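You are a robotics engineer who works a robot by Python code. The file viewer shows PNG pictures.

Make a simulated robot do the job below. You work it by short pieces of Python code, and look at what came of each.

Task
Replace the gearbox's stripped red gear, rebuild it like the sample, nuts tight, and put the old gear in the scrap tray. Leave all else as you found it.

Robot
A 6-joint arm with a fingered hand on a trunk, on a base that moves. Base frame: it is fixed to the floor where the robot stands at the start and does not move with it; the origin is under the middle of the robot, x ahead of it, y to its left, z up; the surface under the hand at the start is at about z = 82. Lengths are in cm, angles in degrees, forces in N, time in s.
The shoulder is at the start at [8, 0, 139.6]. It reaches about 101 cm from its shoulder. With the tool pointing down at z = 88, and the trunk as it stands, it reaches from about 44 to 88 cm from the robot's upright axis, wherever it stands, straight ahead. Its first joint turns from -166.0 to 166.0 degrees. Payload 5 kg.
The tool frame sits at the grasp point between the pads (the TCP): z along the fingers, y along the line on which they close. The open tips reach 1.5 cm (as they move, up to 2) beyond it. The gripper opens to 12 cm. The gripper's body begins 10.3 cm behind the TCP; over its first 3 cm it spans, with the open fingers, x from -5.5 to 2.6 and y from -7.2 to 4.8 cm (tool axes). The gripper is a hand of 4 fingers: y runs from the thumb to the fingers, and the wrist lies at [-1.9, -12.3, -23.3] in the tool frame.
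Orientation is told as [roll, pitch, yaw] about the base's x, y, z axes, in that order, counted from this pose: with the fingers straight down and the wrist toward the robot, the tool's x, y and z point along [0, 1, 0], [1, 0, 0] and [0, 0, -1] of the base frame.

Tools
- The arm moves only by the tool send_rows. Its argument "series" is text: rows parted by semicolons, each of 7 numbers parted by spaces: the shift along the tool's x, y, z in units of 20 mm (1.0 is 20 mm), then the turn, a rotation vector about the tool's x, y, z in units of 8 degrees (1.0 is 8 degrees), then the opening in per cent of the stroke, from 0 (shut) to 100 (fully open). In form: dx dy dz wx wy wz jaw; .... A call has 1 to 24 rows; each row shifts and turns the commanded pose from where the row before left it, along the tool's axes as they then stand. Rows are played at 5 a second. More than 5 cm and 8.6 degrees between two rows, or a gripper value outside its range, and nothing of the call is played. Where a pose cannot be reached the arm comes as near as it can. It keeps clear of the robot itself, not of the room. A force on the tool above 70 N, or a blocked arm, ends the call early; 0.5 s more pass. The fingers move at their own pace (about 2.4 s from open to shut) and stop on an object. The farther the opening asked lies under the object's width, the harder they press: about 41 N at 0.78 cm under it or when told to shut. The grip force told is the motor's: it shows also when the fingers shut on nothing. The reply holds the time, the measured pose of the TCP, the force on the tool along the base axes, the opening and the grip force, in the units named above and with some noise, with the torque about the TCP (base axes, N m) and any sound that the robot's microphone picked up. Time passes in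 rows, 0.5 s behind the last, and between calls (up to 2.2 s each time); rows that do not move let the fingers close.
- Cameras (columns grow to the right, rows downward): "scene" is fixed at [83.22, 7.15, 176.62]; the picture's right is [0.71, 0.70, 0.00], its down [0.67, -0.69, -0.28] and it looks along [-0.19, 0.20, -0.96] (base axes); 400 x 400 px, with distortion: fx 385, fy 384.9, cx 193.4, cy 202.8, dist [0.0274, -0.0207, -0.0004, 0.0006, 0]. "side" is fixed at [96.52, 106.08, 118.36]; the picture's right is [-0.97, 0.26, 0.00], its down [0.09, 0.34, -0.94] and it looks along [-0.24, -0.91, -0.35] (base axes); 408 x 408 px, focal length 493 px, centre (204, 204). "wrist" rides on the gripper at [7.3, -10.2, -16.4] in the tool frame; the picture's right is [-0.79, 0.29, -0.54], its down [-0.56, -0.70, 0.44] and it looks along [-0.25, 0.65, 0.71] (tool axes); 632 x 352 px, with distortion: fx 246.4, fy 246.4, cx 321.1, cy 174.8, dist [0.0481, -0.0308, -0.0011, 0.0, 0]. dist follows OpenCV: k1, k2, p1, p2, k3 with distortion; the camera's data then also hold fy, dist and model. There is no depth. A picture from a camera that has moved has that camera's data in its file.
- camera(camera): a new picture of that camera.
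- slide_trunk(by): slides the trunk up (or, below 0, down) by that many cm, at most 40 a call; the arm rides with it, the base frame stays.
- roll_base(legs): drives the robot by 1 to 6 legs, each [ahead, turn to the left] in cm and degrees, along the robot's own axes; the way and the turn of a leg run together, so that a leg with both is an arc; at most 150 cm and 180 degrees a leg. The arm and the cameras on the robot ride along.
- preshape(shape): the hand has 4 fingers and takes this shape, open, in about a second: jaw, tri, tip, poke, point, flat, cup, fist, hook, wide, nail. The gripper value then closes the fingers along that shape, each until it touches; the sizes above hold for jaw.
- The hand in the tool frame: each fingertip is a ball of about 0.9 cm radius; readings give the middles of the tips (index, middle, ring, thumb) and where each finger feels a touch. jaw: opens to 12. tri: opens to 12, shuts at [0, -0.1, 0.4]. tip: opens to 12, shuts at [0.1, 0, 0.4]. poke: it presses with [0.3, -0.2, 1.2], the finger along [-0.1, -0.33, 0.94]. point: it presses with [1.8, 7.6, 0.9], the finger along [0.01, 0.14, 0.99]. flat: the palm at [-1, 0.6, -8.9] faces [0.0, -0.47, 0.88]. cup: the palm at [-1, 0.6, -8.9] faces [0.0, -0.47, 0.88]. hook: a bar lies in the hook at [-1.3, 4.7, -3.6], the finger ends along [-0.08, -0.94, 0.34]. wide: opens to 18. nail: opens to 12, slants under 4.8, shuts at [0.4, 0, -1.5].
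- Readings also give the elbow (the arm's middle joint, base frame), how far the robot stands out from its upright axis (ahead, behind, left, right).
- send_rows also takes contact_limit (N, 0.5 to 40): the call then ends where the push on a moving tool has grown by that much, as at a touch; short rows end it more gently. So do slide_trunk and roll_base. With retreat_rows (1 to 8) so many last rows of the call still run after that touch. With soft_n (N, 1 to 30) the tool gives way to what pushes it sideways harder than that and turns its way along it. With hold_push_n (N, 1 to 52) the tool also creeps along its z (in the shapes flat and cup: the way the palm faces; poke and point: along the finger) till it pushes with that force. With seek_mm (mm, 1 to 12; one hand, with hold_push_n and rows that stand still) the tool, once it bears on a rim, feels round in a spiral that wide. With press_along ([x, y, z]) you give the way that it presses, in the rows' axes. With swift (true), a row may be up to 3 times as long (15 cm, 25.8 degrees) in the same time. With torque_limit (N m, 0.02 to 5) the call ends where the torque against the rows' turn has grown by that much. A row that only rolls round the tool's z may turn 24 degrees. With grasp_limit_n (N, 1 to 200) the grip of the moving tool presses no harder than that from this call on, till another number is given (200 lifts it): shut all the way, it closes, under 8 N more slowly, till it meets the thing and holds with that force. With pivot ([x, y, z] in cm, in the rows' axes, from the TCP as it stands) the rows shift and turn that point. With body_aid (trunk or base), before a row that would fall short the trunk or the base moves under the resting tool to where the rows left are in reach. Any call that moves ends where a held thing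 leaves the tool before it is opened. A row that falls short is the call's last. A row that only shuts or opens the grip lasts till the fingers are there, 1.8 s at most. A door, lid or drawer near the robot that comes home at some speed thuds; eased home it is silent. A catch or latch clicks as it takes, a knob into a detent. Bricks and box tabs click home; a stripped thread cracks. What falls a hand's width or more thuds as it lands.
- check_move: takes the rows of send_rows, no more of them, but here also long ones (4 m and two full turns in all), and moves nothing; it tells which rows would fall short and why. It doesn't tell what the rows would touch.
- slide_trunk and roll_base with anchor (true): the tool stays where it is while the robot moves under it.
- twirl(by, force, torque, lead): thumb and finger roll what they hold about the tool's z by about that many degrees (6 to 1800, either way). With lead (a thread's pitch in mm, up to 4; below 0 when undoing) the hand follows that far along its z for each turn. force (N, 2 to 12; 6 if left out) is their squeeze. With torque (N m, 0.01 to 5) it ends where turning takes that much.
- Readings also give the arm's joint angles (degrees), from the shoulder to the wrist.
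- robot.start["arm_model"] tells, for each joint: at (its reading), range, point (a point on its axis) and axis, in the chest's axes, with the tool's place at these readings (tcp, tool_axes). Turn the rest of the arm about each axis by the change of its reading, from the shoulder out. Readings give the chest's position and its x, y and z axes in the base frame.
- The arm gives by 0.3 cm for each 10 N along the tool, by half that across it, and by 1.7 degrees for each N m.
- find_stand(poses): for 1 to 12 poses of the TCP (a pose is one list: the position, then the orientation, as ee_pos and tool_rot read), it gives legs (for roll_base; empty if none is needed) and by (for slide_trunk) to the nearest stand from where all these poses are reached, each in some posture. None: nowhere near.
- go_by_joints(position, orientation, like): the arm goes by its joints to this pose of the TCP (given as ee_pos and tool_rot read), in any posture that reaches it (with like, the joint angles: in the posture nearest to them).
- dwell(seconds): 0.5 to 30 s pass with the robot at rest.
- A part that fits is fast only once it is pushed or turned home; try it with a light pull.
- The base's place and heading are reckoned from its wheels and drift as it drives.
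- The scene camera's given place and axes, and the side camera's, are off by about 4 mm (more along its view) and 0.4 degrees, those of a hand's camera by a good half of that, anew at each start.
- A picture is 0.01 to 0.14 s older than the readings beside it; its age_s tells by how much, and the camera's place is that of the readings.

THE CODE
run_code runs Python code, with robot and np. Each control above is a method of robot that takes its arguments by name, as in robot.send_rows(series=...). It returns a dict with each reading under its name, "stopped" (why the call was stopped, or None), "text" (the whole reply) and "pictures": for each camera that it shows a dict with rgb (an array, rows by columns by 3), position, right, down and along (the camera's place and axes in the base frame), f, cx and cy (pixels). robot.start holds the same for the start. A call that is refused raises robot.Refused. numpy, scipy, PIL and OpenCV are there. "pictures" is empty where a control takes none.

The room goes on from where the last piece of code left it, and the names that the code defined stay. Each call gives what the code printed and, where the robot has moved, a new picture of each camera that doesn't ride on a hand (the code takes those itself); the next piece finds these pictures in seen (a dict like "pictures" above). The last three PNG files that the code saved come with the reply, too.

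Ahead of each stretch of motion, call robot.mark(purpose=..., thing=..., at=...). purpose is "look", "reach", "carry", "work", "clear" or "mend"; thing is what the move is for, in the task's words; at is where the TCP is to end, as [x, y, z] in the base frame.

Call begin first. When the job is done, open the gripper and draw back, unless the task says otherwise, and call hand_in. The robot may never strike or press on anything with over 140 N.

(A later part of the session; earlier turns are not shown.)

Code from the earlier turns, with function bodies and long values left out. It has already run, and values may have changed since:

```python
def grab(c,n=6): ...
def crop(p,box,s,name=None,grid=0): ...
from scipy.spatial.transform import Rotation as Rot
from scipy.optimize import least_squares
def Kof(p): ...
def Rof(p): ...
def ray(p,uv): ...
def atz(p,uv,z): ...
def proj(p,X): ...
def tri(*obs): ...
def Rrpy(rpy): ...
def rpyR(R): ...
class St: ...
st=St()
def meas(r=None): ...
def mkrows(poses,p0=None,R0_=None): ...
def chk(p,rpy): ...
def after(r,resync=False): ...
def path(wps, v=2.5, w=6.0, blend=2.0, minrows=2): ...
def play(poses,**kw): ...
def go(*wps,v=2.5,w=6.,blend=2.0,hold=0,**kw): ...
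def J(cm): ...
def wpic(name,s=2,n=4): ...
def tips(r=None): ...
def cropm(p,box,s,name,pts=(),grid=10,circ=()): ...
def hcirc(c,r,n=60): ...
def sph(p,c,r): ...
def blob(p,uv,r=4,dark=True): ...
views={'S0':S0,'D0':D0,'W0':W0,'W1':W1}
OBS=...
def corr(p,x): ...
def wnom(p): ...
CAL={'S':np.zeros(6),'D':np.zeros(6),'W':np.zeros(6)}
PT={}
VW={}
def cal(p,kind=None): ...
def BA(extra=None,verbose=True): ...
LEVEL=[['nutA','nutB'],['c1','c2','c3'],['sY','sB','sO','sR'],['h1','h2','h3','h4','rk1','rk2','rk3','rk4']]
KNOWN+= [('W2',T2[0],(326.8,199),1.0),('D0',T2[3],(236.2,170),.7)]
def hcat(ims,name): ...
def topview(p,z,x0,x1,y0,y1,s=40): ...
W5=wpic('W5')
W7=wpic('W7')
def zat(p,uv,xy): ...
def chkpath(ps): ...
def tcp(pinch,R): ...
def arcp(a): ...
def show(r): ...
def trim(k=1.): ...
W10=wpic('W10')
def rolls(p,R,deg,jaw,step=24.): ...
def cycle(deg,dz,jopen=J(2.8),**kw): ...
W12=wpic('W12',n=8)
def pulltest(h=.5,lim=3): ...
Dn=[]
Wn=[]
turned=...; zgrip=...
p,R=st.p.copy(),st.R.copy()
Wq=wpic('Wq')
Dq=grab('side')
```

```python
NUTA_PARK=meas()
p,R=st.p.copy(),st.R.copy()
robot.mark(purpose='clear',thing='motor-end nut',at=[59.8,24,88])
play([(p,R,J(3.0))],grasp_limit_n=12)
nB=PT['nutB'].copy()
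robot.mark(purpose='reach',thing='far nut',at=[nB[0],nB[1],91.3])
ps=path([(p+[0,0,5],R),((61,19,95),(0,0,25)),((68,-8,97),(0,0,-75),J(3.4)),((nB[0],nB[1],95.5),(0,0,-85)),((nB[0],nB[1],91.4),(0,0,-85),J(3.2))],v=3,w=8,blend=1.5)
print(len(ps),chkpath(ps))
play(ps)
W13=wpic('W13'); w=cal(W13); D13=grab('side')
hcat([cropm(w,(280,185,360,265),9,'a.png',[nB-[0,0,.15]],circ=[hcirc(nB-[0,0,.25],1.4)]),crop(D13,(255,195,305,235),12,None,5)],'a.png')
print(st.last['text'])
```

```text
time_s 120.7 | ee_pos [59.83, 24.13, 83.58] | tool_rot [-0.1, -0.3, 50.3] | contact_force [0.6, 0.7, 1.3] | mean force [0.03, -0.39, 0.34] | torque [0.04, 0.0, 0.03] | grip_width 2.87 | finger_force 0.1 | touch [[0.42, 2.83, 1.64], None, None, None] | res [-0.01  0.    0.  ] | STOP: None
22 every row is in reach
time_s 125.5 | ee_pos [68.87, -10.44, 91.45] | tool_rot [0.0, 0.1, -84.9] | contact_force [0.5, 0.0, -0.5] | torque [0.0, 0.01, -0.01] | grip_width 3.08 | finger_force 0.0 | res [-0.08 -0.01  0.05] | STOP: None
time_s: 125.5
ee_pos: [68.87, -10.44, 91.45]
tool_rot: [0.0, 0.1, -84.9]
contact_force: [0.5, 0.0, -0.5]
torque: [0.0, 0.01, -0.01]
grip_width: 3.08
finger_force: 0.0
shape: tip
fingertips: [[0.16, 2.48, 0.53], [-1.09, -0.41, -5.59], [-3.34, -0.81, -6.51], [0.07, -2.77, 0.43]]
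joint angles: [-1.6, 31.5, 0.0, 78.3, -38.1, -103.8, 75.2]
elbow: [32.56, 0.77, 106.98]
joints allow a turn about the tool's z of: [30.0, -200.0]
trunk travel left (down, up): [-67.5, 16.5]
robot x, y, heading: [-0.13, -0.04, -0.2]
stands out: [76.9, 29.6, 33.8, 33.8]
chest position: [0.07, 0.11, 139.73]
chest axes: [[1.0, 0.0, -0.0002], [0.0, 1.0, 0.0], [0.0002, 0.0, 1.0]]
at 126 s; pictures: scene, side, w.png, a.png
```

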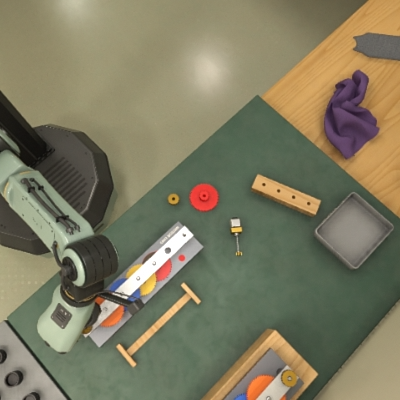

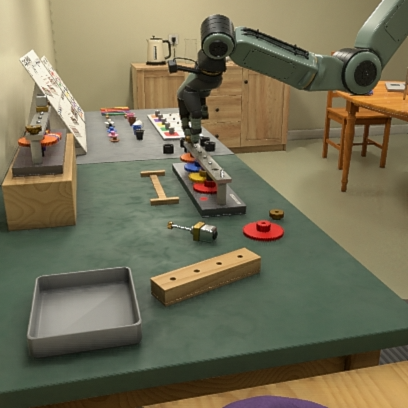

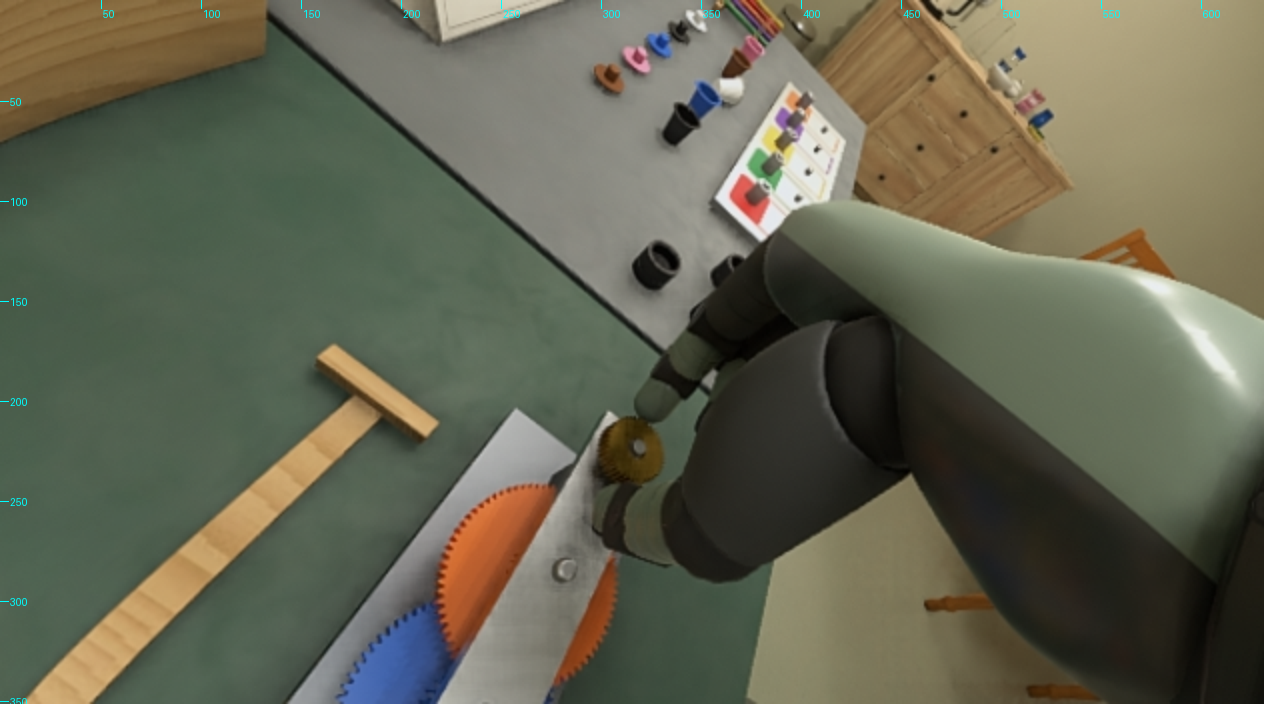

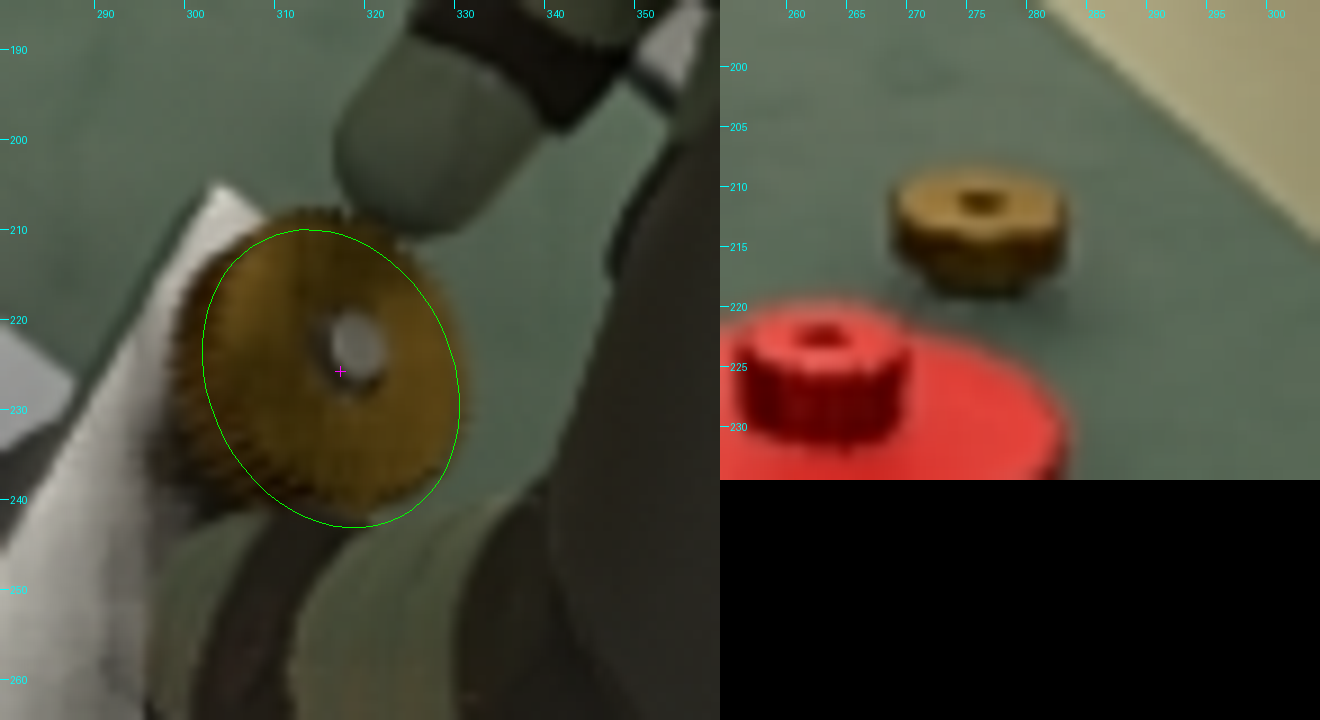

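```python
crop(W13,(140,165,330,352),6,'a.png',10)
crop(W10,(225,80,385,305),5,'b.png',10)
crop(W12,(230,190,500,352),5,'c.png',10)
```

```text
at 126 s; pictures: a.png, b.png, c.png
```

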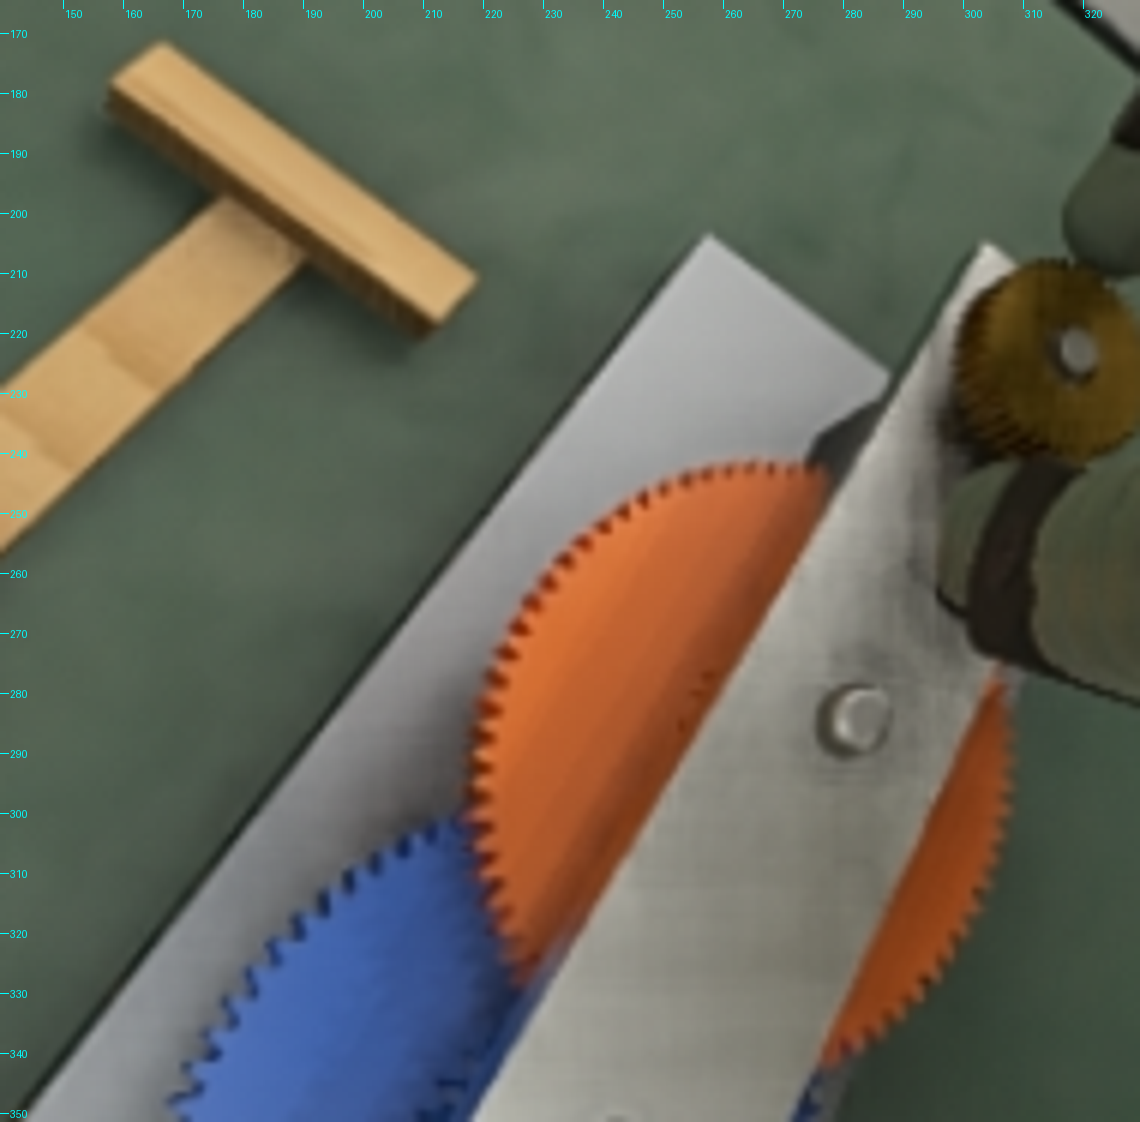

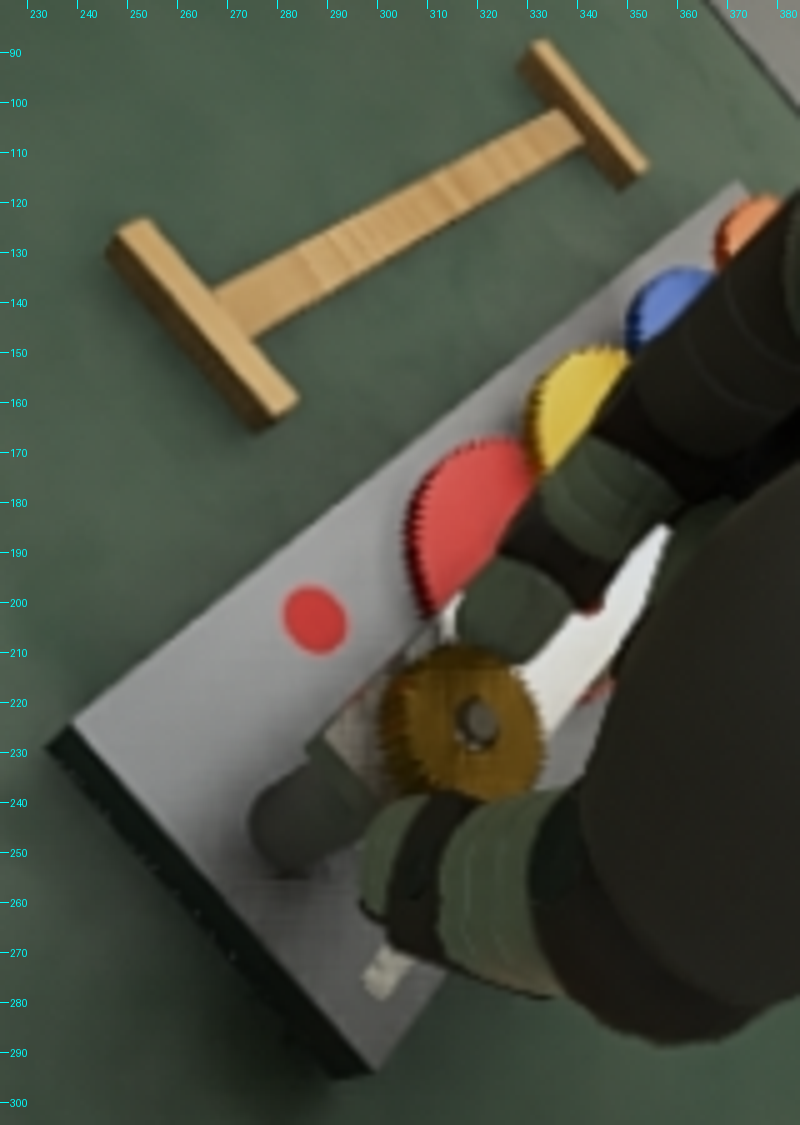

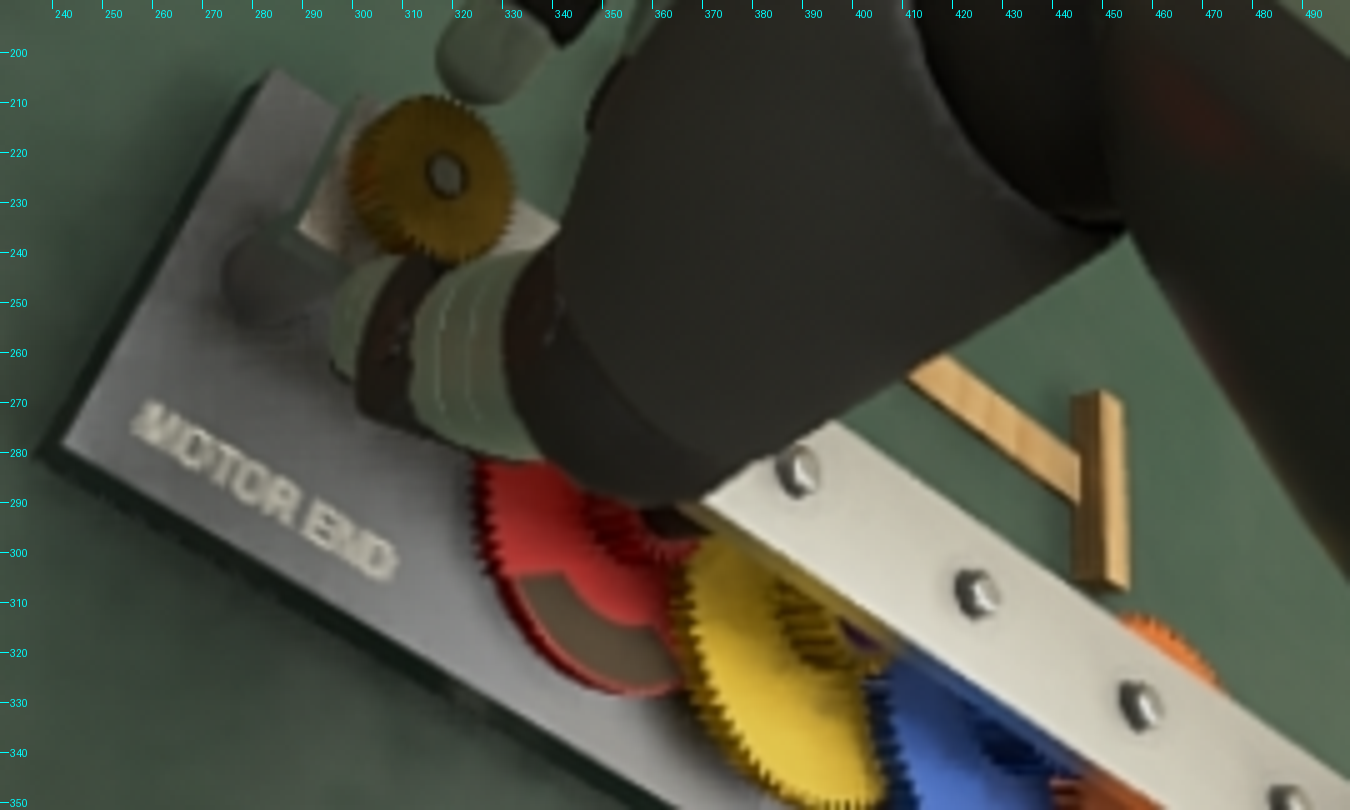

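```python
views.update(W10=W10,W12=W12,W13=W13,W5=W5,W7=W7)
def add(v,d):
    for n,uv in d.items(): OBS.setdefault(n,{})[v]=uv
add('W13',{'nutB':(319.2,222.9),'sO':(283.3,283.7),'c3':(257.7,203.2),'rb1':(219.3,211),'rb2':(166.7,171)})
add('W10',{'nutA':(320.3,223.6),'c1':(239,223.6),'c2':(299.8,294),'c3':(372,115.2),'rb1':(354.6,112.6),'rb2':(333.7,87),'dot':(287.6,203.4),'ra1':(284.5,159),'ra2':(254,122.8)})
add('W12',{'nutA':(318.8,224.4),'c1':(284.6,202.8),'c2':(242,278),'sR':(390.3,283.4),'sY':(426.3,308.2),'sB':(459,330.6),'rb1':(455.5,307.6),'rb2':(454.2,270),'new':blob(W12,(142,224.5),9),'h1':blob(W12,(83.5,68),10),'h2':blob(W12,(105,43),9),'h3':blob(W12,(122.5,22),8)})
add('S0',{'dot':(181.2,257.5)}); add('D0',{'dot':(203.3,198.2)})
add('W5',{'nutA':(297.6,173.8),'sR':(319.3,284.2),'new':blob(W5,(209,115.7),5),'h1':blob(W5,(257.3,50.7),5),'h2':blob(W5,(277.3,50.7),4)})
add('W7',{'nutA':(266,203.1),'sR':(280.5,292),'new':blob(W7,(196.7,149),4),'h1':blob(W7,(241.7,85.7),4),'h2':blob(W7,(260,83.3),4)})
add('W1',{'ra1':(324.2,241),'ra2':(335.3,210)})
LEVEL[1].append('dot'); LEVEL.append(['ra1','ra2','rb1','rb2'])
import inspect
src=open(__file__).read() if False else None
def BA(extra=None,verbose=True,sv=(.07,.12)):
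    names=list(OBS); wv=[k for k in views if k[0]=='W']
    X0=[PT[n] if n in PT else tri(*[(cal(views[k]),uv) for k,uv in OBS[n].items()])[0] for n in names]
    x0=np.r_[CAL['S'],CAL['D'],CAL['W'],np.zeros(6*len(wv)),np.ravel(X0)]
    WN={k:wnom(views[k]) for k in wv}
    def jig(p,x):   # small error of the tool pose, about the TCP
        q=dict(p); e=p['ee'][0]; dR=Rot.from_rotvec(np.radians(x[3:])).as_matrix()
        q['position']=e+x[:3]+dR@(p['position']-e); q['right'],q['down'],q['along']=Rof(p)@dR.T; return q
    def unpack(x):
        C={'S':x[:6],'D':x[6:12],'W':x[12:18]}; V={}
        for k,p in views.items():
            V[k]=jig(corr(WN[k],C['W']),x[18+6*wv.index(k):24+6*wv.index(k)]) if k[0]=='W' else corr(p,C[k[0]])
        return C,V,dict(zip(names,x[18+6*len(wv):].reshape(-1,3)))
    def f(x):
        C,V,X=unpack(x); res=[C['S']/[.4,.4,.6,.4,.4,.4],C['D']/[.4,.4,.6,.4,.4,.4],C['W']/[.25,.25,.35,.25,.25,.25],x[18:18+6*len(wv)]/np.tile([sv[0]]*3+[sv[1]]*3,len(wv))]
        for k in views:
            ns=[n for n in names if k in OBS[n]]
            if ns: res.append(((proj(V[k],[X[n] for n in ns])-[OBS[n][k] for n in ns])/(.5 if k[0]=='W' else .3)).ravel())
        for k,P,uv,sg in KNOWN: res.append((proj(V[k],P)[0]-uv)/sg)
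        for grp in LEVEL:
            z=np.array([X[n][2] for n in grp if n in X]); res.append((z-z.mean())/.03)
        return np.concatenate(res)
    s=least_squares(f,x0,loss='soft_l1',f_scale=2); C,V,X=unpack(s.x); CAL.update(C); PT.update(X); VW.update(V)
    if verbose:
        print('cost',round(s.cost,1),len(s.fun)-len(s.x),{k:v.round(2) for k,v in C.items()})
        for i,k in enumerate(wv): print(k,s.x[18+6*i:24+6*i].round(2))
        for n in names: print(n,X[n].round(2),'maxres %.1f'%max(np.abs(proj(V[k],X[n])[0]-uv).max() for k,uv in OBS[n].items()))
BA()
```

```text
cost 50.8 214 {'S': array([ 0.11, -0.01, -0.41, -0.18, -0.15,  0.29]), 'D': array([ 0.05, -0.33, -0.47,  0.24, -0.06, -0.09]), 'W': array([-0.34,  0.24,  0.14,  0.07, -0.13,  0.19])}
W0 [ 0.06 -0.    0.05 -0.06 -0.06 -0.02]
W1 [ 0.05 -0.05 -0.03 -0.04 -0.04 -0.02]
W2 [-0.05  0.06  0.09 -0.02  0.06  0.04]
W3 [-0.02 -0.03 -0.05 -0.06  0.02 -0.06]
W10 [-0.02 -0.06  0.06 -0.02 -0.01 -0.02]
W12 [-0.02  0.09 -0.05  0.14 -0.01  1.13]
W13 [-0.    0.05 -0.02 -0.02  0.01 -0.03]
W5 [ 0.03  0.01 -0.07 -0.04 -0.01 -0.05]
W7 [ 0.   -0.06  0.01 -0.   -0.01 -0.07]
nutA [69.6 18.5 91.1] maxres 0.7
nutB [ 68.95 -10.57  91.09] maxres 0.2
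new [65.13 29.79 84.01] maxres 0.3
c1 [74.1  20.36 84.01] maxres 0.5
c2 [65.18 20.58 83.99] maxres 0.8
c3 [ 73.38 -12.63  84.01] maxres 0.4
sY [69.26  4.22 89.88] maxres 0.3
sB [69.15 -0.57 89.89] maxres 0.2
sO [69.03 -5.37 89.89] maxres 0.4
sR [69.37  9.02 89.88] maxres 0.7
motor [69.52 13.2  93.5 ] maxres 0.1
rk1 [70.85 43.42 84.6 ] maxres 0.4
rk2 [72.22 39.63 84.64] maxres 0.4
rk3 [88.27 45.53 84.6 ] maxres 0.4
rk4 [86.86 49.31 84.61] maxres 0.1
h1 [73.89 42.37 84.6 ] maxres 0.2
h2 [77.64 43.75 84.6 ] maxres 0.3
h3 [81.42 45.14 84.6 ] maxres 0.3
h4 [85.18 46.53 84.6 ] maxres 0.2
rb1 [75.89 -9.89 83.25] maxres 0.1
rb2 [ 81.87 -10.15  83.25] maxres 0.1
dot [72.29 14.7  84.01] maxres 0.2
ra1 [76.62 10.06 83.25] maxres 0.1
ra2 [82.55  9.84 83.26] maxres 0.2
at 126 s; pictures: none, as the robot has not moved
```

```python
nB=PT['nutB'].copy()
robot.mark(purpose='work',thing='far nut',at=[nB[0],nB[1],91.25])
p=st.p+(np.array([nB[0],nB[1],91.25])-meas()[0])+[-.03,0,0]; R=st.R.copy()
play([(p,R,st.jaw),(p,R,0)],grasp_limit_n=20)
tq=[]
for k in range(5):
    r=play(rolls(p,st.R,-1.5,0)); tq.append(r['torque'][2])
    if r.get('heard') or (k>1 and abs(tq[-1])<abs(tq[-2])*.7): break
print(tq, rpyR(st.R))
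```

```text
time_s 127.0 | ee_pos [68.91, -10.69, 91.31] | tool_rot [0.1, 0.0, -84.8] | contact_force [-0.5, -0.4, 0.4] | torque [0.0, 0.04, 0.05] | grip_width 2.02 | finger_force 19.9 | touch [[0.1, 1.39, 0.5], None, None, [0.09, -1.45, 0.28]] | res [-0.09 -0.13  0.11] | STOP: None
time_s 128.1 | ee_pos [68.9, -10.69, 91.34] | tool_rot [0.0, 0.0, -83.4] | contact_force [-1.4, 0.5, -0.8] | torque [0.0, 0.02, 0.0] | grip_width 2.01 | finger_force 20.2 | touch [[0.09, 1.34, 0.47], None, None, [0.12, -1.39, 0.33]] | res [-0.1  -0.13  0.14] | STOP: None
time_s 128.6 | ee_pos [68.88, -10.7, 91.35] | tool_rot [-0.1, 0.1, -81.9] | contact_force [-1.4, 0.2, 0.0] | torque [0.05, 0.01, 0.03] | grip_width 2.02 | finger_force 20.2 | touch [[0.12, 1.33, 0.57], None, None, [0.17, -1.38, 0.28]] | res [-0.12 -0.14  0.15] | STOP: None
time_s 129.1 | ee_pos [68.87, -10.7, 91.34] | tool_rot [-0.3, 0.0, -80.5] | contact_force [-2.2, 0.6, 0.2] | torque [-0.02, 0.05, -0.01] | grip_width 2.09 | finger_force 19.9 | touch [[0.12, 1.26, 0.44], None, None, [0.22, -1.32, 0.23]] | res [-0.13 -0.14  0.14] | STOP: None
[0.0, 0.03, -0.01] [  0.    0.  -80.5]
at 129 s; pictures: scene, side
```

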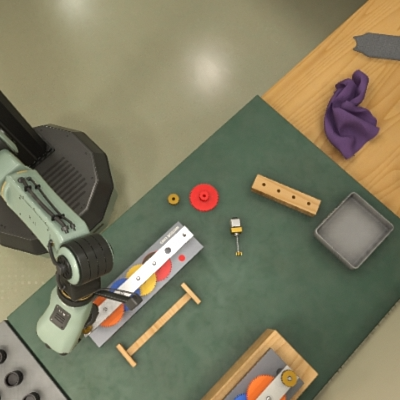

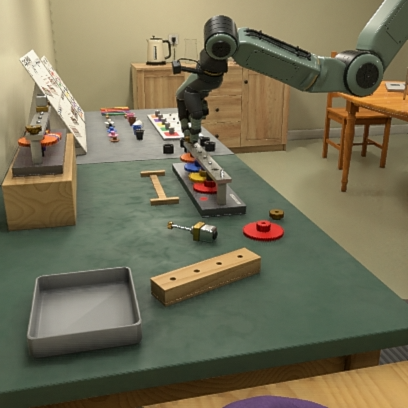

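```python
Dref=D13
r=play(rolls(st.p,st.R,-180,0,23.9),torque_limit=.5,grasp_limit_n=12); turnedB=184.5
print(rpyR(st.R)); Wn=[wpic('Wn')]; Dn=[grab('side')]
if not r['stopped']:
  for i in range(5):
    r=cycle(-205,.06 if i else 0.,J(2.9)); turnedB+=205
    Wn.append(wpic('Wn')); Dn.append(grab('side'))
    if r['stopped'] or r.get('heard'): break
hcat([crop(x,(178,122,203,152),9,None,5) for x in Dn],'c.png')
hcat([crop(x,(295,200,340,245),5,None,10) for x in Wn],'a.png'); print(turnedB)
```

```text
time_s 131.8 | ee_pos [68.98, -10.56, 91.3] | tool_rot [0.3, -0.1, 99.6] | contact_force [-0.2, 0.5, 2.6] | torque [0.02, 0.0, -0.05] | grip_width 2.17 | finger_force 12.0 | touch [[0.09, 1.27, 0.58], None, None, [0.28, -1.24, 0.27]] | res [-0.02 -0.    0.1 ] | STOP: None
[ 0.   0.  99.5]
time_s 139.8 | ee_pos [68.88, -10.43, 91.47] | tool_rot [0.2, 0.0, 99.5] | contact_force [-2.1, 2.5, 2.1] | torque [0.05, 0.0, -0.02] | grip_width 2.26 | finger_force 12.3 | touch [[0.21, 1.35, 0.54], None, None, [-0.1, -1.38, 0.23]] | res [-0.12  0.13  0.27] | STOP: None
time_s 147.5 | ee_pos [68.99, -10.64, 91.54] | tool_rot [-0.2, -0.4, 99.5] | contact_force [1.5, 2.0, 0.6] | torque [0.05, 0.0, -0.03] | grip_width 1.92 | finger_force 11.7 | touch [[0.11, 1.43, 0.55], None, None, [0.14, -1.45, 0.31]] | res [-0.01 -0.08  0.28] | STOP: None
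time_s 155.6 | ee_pos [69.03, -10.53, 91.57] | tool_rot [-0.2, -0.1, 99.8] | contact_force [-3.1, 3.1, 1.8] | torque [0.05, 0.02, 0.02] | grip_width 2.23 | finger_force 11.9 | touch [[0.25, 1.29, 0.59], None, None, [-0.01, -1.23, 0.35]] | res [0.03 0.03 0.25] | STOP: None
time_s 164.1 | ee_pos [68.96, -10.52, 91.61] | tool_rot [-0.1, 0.0, 99.6] | contact_force [0.1, 1.8, -0.9] | torque [-0.01, -0.01, -0.03] | grip_width 2.22 | finger_force 12.0 | touch [[0.34, 1.28, 0.48], None, None, [-0.04, -1.41, 0.26]] | res [-0.04  0.04  0.23] | STOP: None
time_s 171.9 | ee_pos [68.98, -10.49, 91.65] | tool_rot [0.1, -0.2, 99.8] | contact_force [2.8, -1.5, 0.7] | torque [-0.02, -0.03, -0.03] | grip_width 2.47 | finger_force 12.1 | touch [[-0.06, 1.27, 0.39], None, None, [0.1, -1.4, 0.29]] | res [-0.02  0.07  0.21] | STOP: None
1209.5
at 172 s; pictures: scene, side, w.png, c.png, a.png
```

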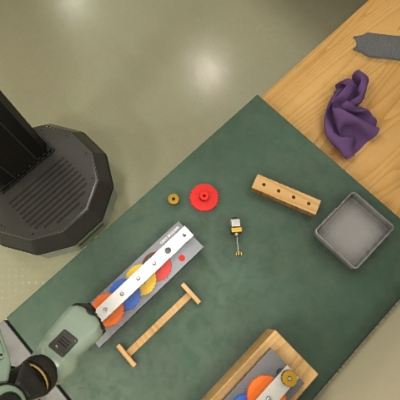

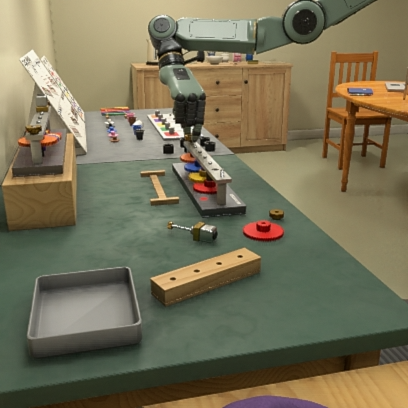

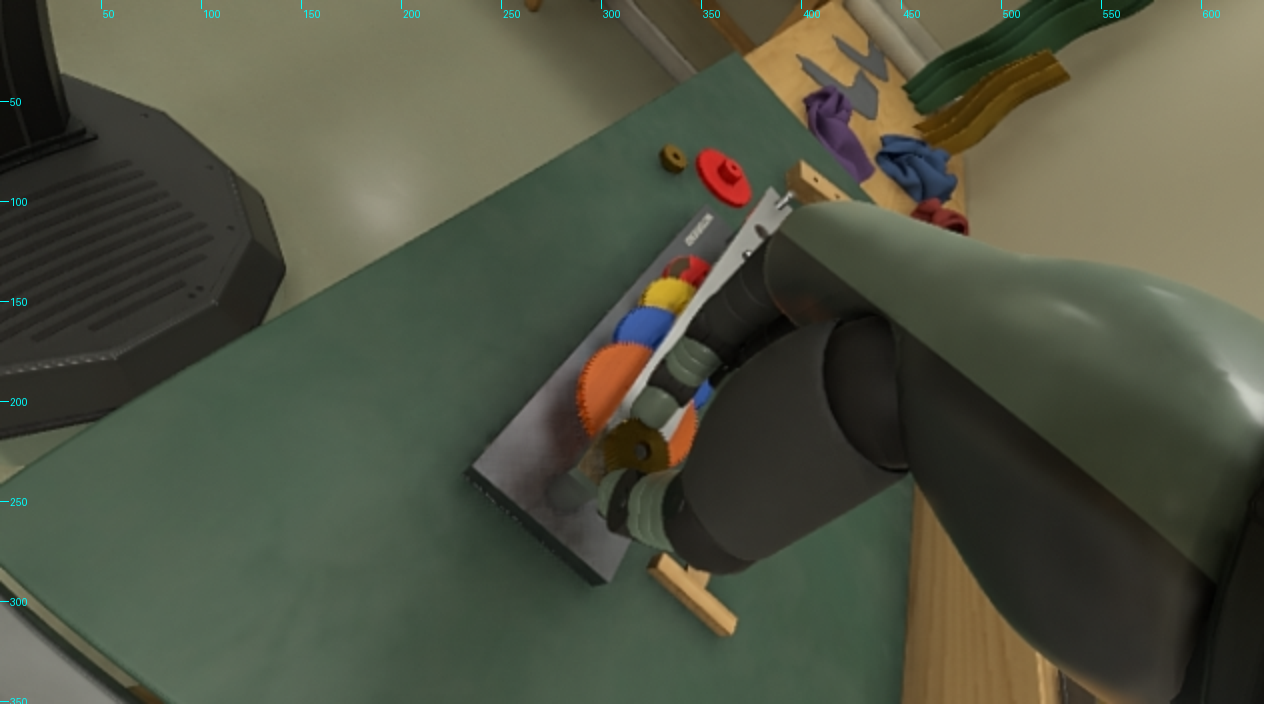

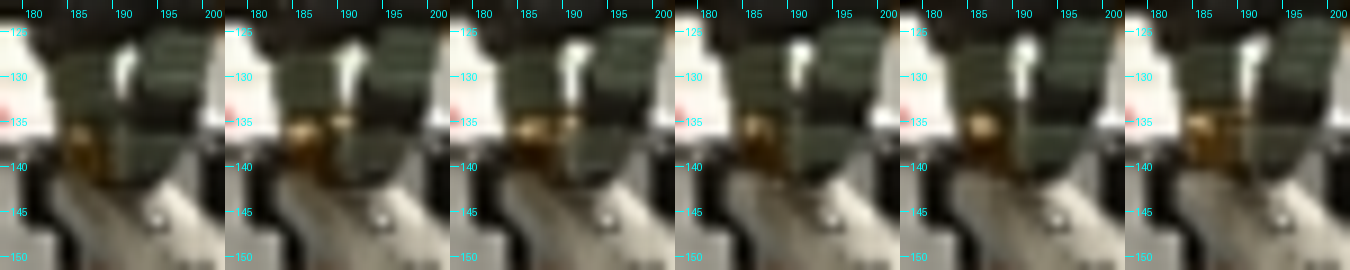

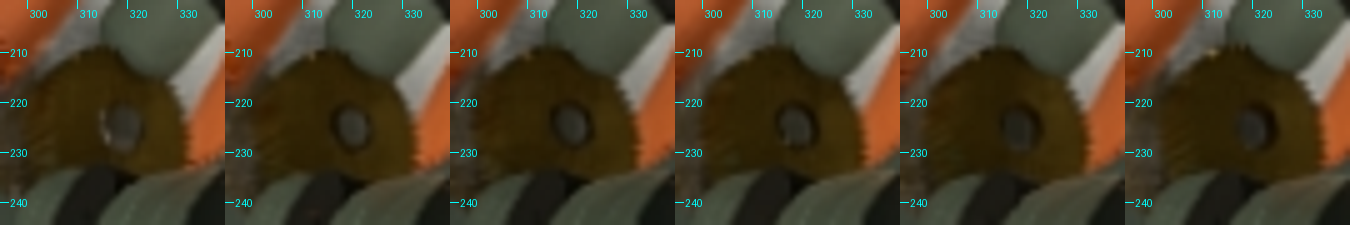

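```python
zgrip=st.p[2]
for i in range(4):
    zgrip+=.06
    r=cycle(-205,zgrip-st.p[2],J(2.9)); turnedB+=205
    if r['stopped']: break
    if pulltest(): break
print(turnedB)
Wq=wpic('Wq'); Dq=grab('side')
hcat([crop(Dq,(175,118,205,152),18,None,5),crop(Wq,(285,190,355,260),9,None,10)],'c.png')
```

```text
time_s 179.0 | ee_pos [68.95, -10.58, 91.78] | tool_rot [0.0, 0.3, 99.5] | contact_force [-1.4, 0.7, 1.5] | torque [0.02, -0.02, -0.03] | grip_width 2.18 | finger_force 11.6 | touch [[0.04, 1.3, 0.51], None, None, [0.12, -1.29, 0.29]] | res [-0.05 -0.02  0.28] | STOP: None
  pull: [68.92, -10.6, 91.83] [-1.0, 0.8, -0.9] 2.19 [[0.15, 1.41, 0.47], None, None, [0.07, -1.29, 0.25]] None HELD
time_s 187.8 | ee_pos [68.92, -10.52, 91.79] | tool_rot [0.1, 0.0, 99.7] | contact_force [0.3, 1.6, 1.3] | torque [0.0, -0.01, 0.0] | grip_width 2.31 | finger_force 11.9 | touch [[0.26, 1.36, 0.51], None, None, [0.03, -1.44, 0.27]] | res [-0.08  0.04  0.23] | STOP: None
  pull: [69.01, -10.53, 92.22] [0.2, 1.3, -0.8] 2.3 [[0.18, 1.43, 0.53], None, None, [-0.04, -1.44, 0.35]] None FREE
1619.5
at 189 s; pictures: scene, side, w.png, c.png
```

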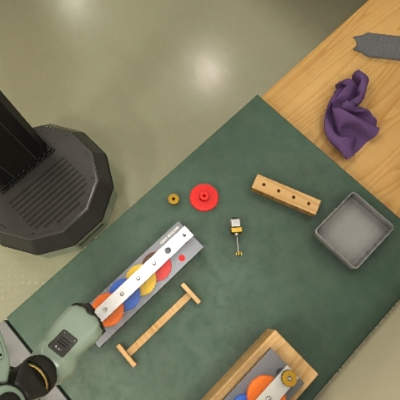

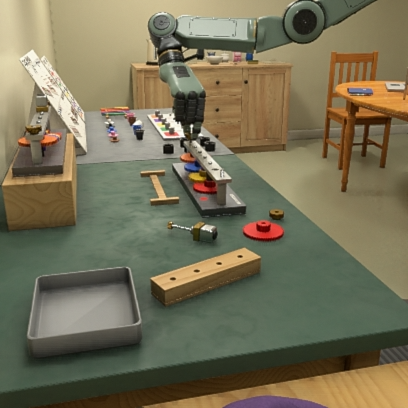

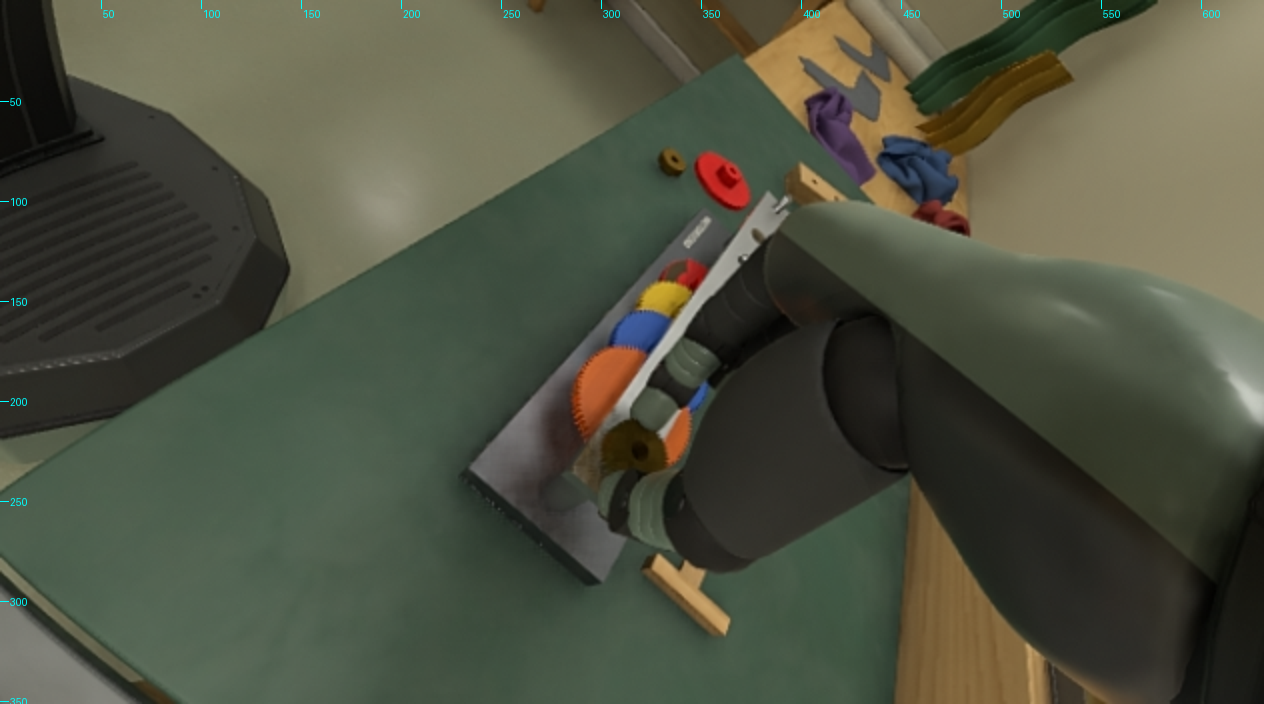

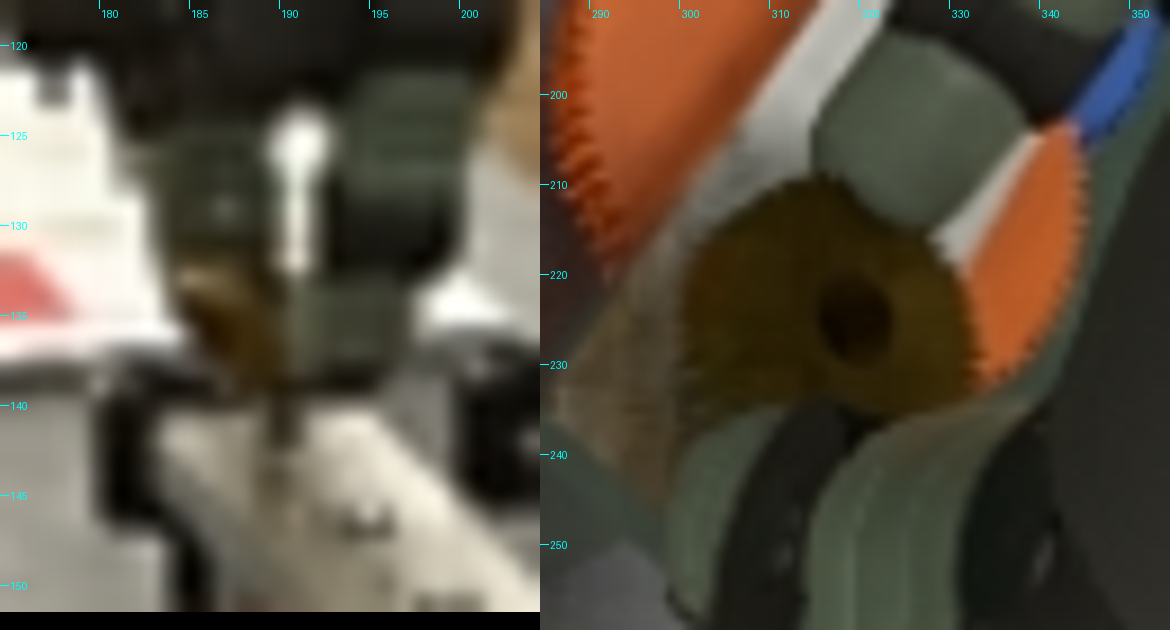

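```python
def setdown(h=1.3,lim=2,step=.2):
    p,R=st.p.copy(),st.R.copy()
    return play([(p-[0,0,z],R,0) for z in np.arange(step,h+.01,step)],contact_limit=lim)
robot.mark(purpose='carry',thing='far nut',at=[59.3,-16.5,83.55])
p,R=st.p.copy(),st.R.copy()
r=play([(p+[0,0,z],R,0) for z in (.3,.7,1.2,1.7)],contact_limit=7,grasp_limit_n=6)
if not r['stopped']:
    st.p=st.p+[-.03,0,.15]
    go(((64,-14,94),(0,0,70)),((59.6,-16.3,88.5),(0,0,28)),((59.3,-16.5,84.3),(0,0,20)),v=2.2,w=6.5)
    setdown()
    NUTB_PARK=meas()
Wq=wpic('Wq')
```

```text
time_s 190.1 | ee_pos [68.94, -10.57, 93.79] | tool_rot [0.1, 0.2, 99.6] | contact_force [0.5, 0.7, -0.1] | torque [0.0, -0.02, 0.02] | grip_width 2.3 | finger_force 6.2 | touch [[0.25, 1.31, 0.55], None, None, [-0.15, -1.47, 0.24]] | res [-0.06 -0.01  0.03] | STOP: None
time_s 193.7 | ee_pos [59.3, -16.59, 84.37] | tool_rot [0.0, 0.0, 20.0] | contact_force [0.1, 0.0, -0.8] | torque [-0.01, -0.01, 0.01] | grip_width 2.3 | finger_force 5.8 | touch [[0.18, 1.31, 0.49], None, None, [-0.06, -1.35, 0.27]] | res [ 0.   -0.09  0.07] | STOP: None
time_s 195.2 | ee_pos [59.29, -16.46, 83.8] | tool_rot [0.0, 0.0, 20.0] | contact_force [1.3, -0.5, 0.7] | torque [0.0, -0.01, 0.01] | grip_width 2.22 | finger_force 5.8 | touch [[0.17, 1.25, 0.51], None, None, [0.0, -1.43, 0.28]] | res [0. 0. 0.] | STOP: stopped in row 5: the force on the tool changed by as much as was asked; the commanded pose now lies on the row's line, as far along as the tool got
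at 195 s; pictures: scene, side, w.png
```

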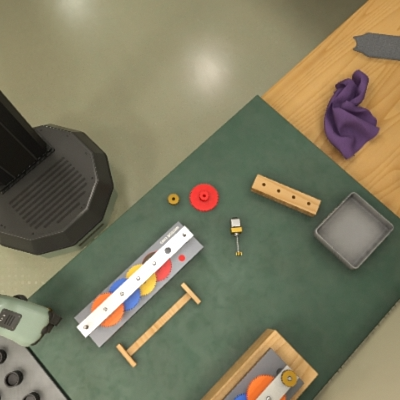

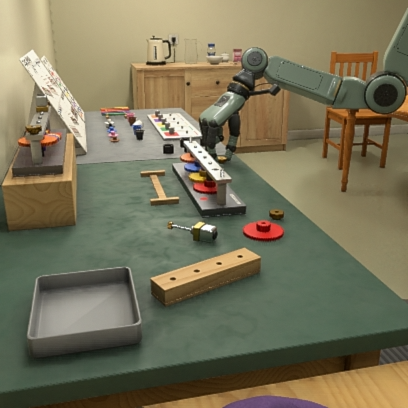

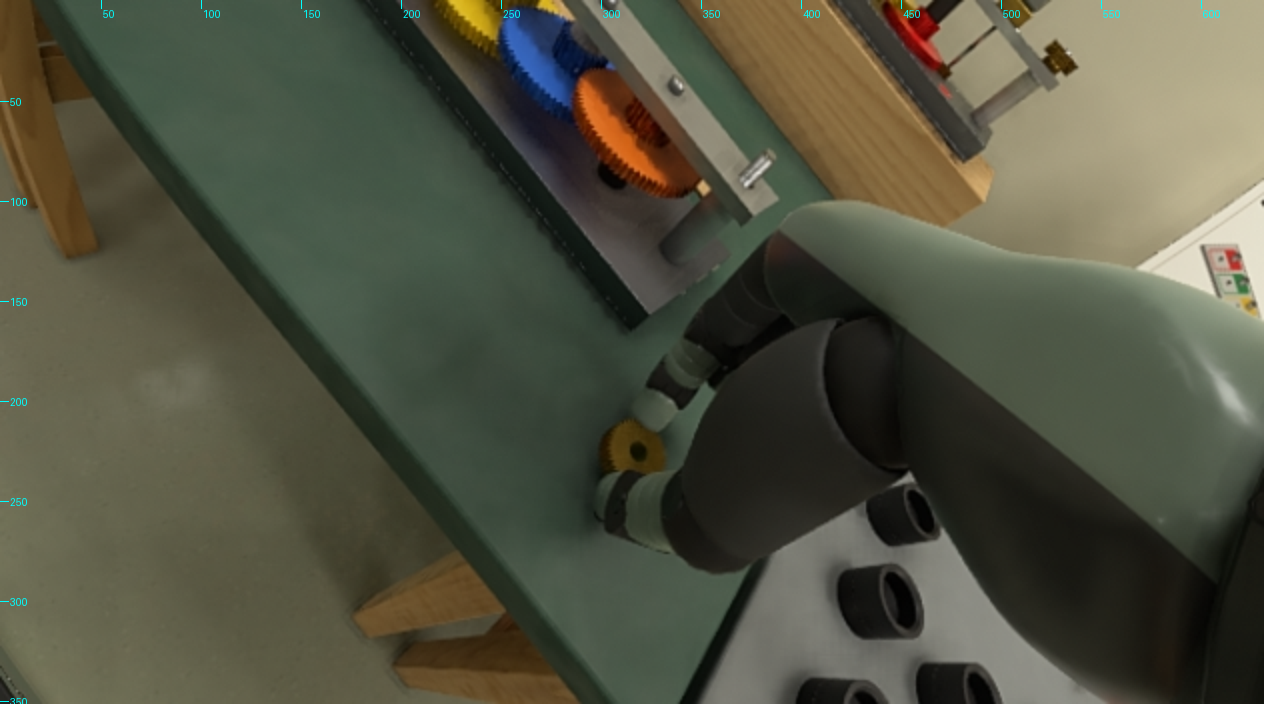

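```python
crop(Wq,(200,0,560,140),4,'c.png',20)
p,R=st.p.copy(),st.R.copy()
robot.mark(purpose='clear',thing='far nut',at=[59.3,-16.5,88])
play([(p,R,J(3.0))],grasp_limit_n=15)
BC=(PT['nutA']+PT['nutB'])/2; YAW=float(np.degrees(np.arctan2(*( (PT['nutA']-PT['nutB'])[[1,0]])))-90); print(BC,YAW)
robot.mark(purpose='reach',thing='bridge',at=[BC[0],BC[1],89.7])
go((p+[0,0,5],R),((61,-12,95),(0,0,12)),((BC[0],BC[1],95.5),(0,0,YAW)),v=3)
st.verbose=True
after(robot.preshape(shape='tri')); st.jaw=100
st.verbose=False
W14=wpic('W14')
```

```text
time_s 196.7 | ee_pos [59.3, -16.46, 83.76] | tool_rot [0.0, 0.0, 20.0] | contact_force [0.5, -0.6, 0.8] | mean force [0.1, 0.07, 0.25] | torque [0.01, 0.0, -0.01] | grip_width 2.86 | finger_force 0.1 | res [ 0.01  0.   -0.04] | STOP: None
[69.27120851  3.96416128 91.09502116] -1.2857278804212058
time_s 200.0 | ee_pos [69.21, 4.18, 95.41] | tool_rot [0.0, 0.1, -1.4] | contact_force [0.2, 0.3, 0.3] | torque [-0.03, 0.01, -0.02] | grip_width 2.86 | finger_force 0.1 | res [-0.06  0.22 -0.09] | STOP: None
time_s: 200.9
ee_pos: [69.12, 4.17, 95.18]
tool_rot: [0.0, 0.1, -1.4]
contact_force: [0.4, 0.5, -0.6]
torque: [0.0, 0.0, -0.03]
grip_width: 11.54
finger_force: 0.0
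shape: tri
fingertips: [[0.94, 6.59, 0.44], [-1.36, 5.94, 0.58], [-3.25, -0.78, -6.59], [-0.07, -6.99, 0.29]]
joint angles: [-2.9, 21.4, 0.0, 102.1, -2.4, -86.7, 3.6]
elbow: [26.42, 0.93, 103.16]
trunk travel left (down, up): [-67.5, 16.5]
robot x, y, heading: [-0.13, -0.04, -0.2]
stands out: [78.1, 29.6, 33.8, 33.8]
chest position: [0.02, 0.09, 139.43]
chest axes: [[1.0, 0.0, -0.0001], [0.0, 1.0, 0.0], [0.0001, 0.0, 1.0]] | res [-0.15  0.21 -0.32] | STOP: None
at 201 s; pictures: scene, side, c.png, w.png
```

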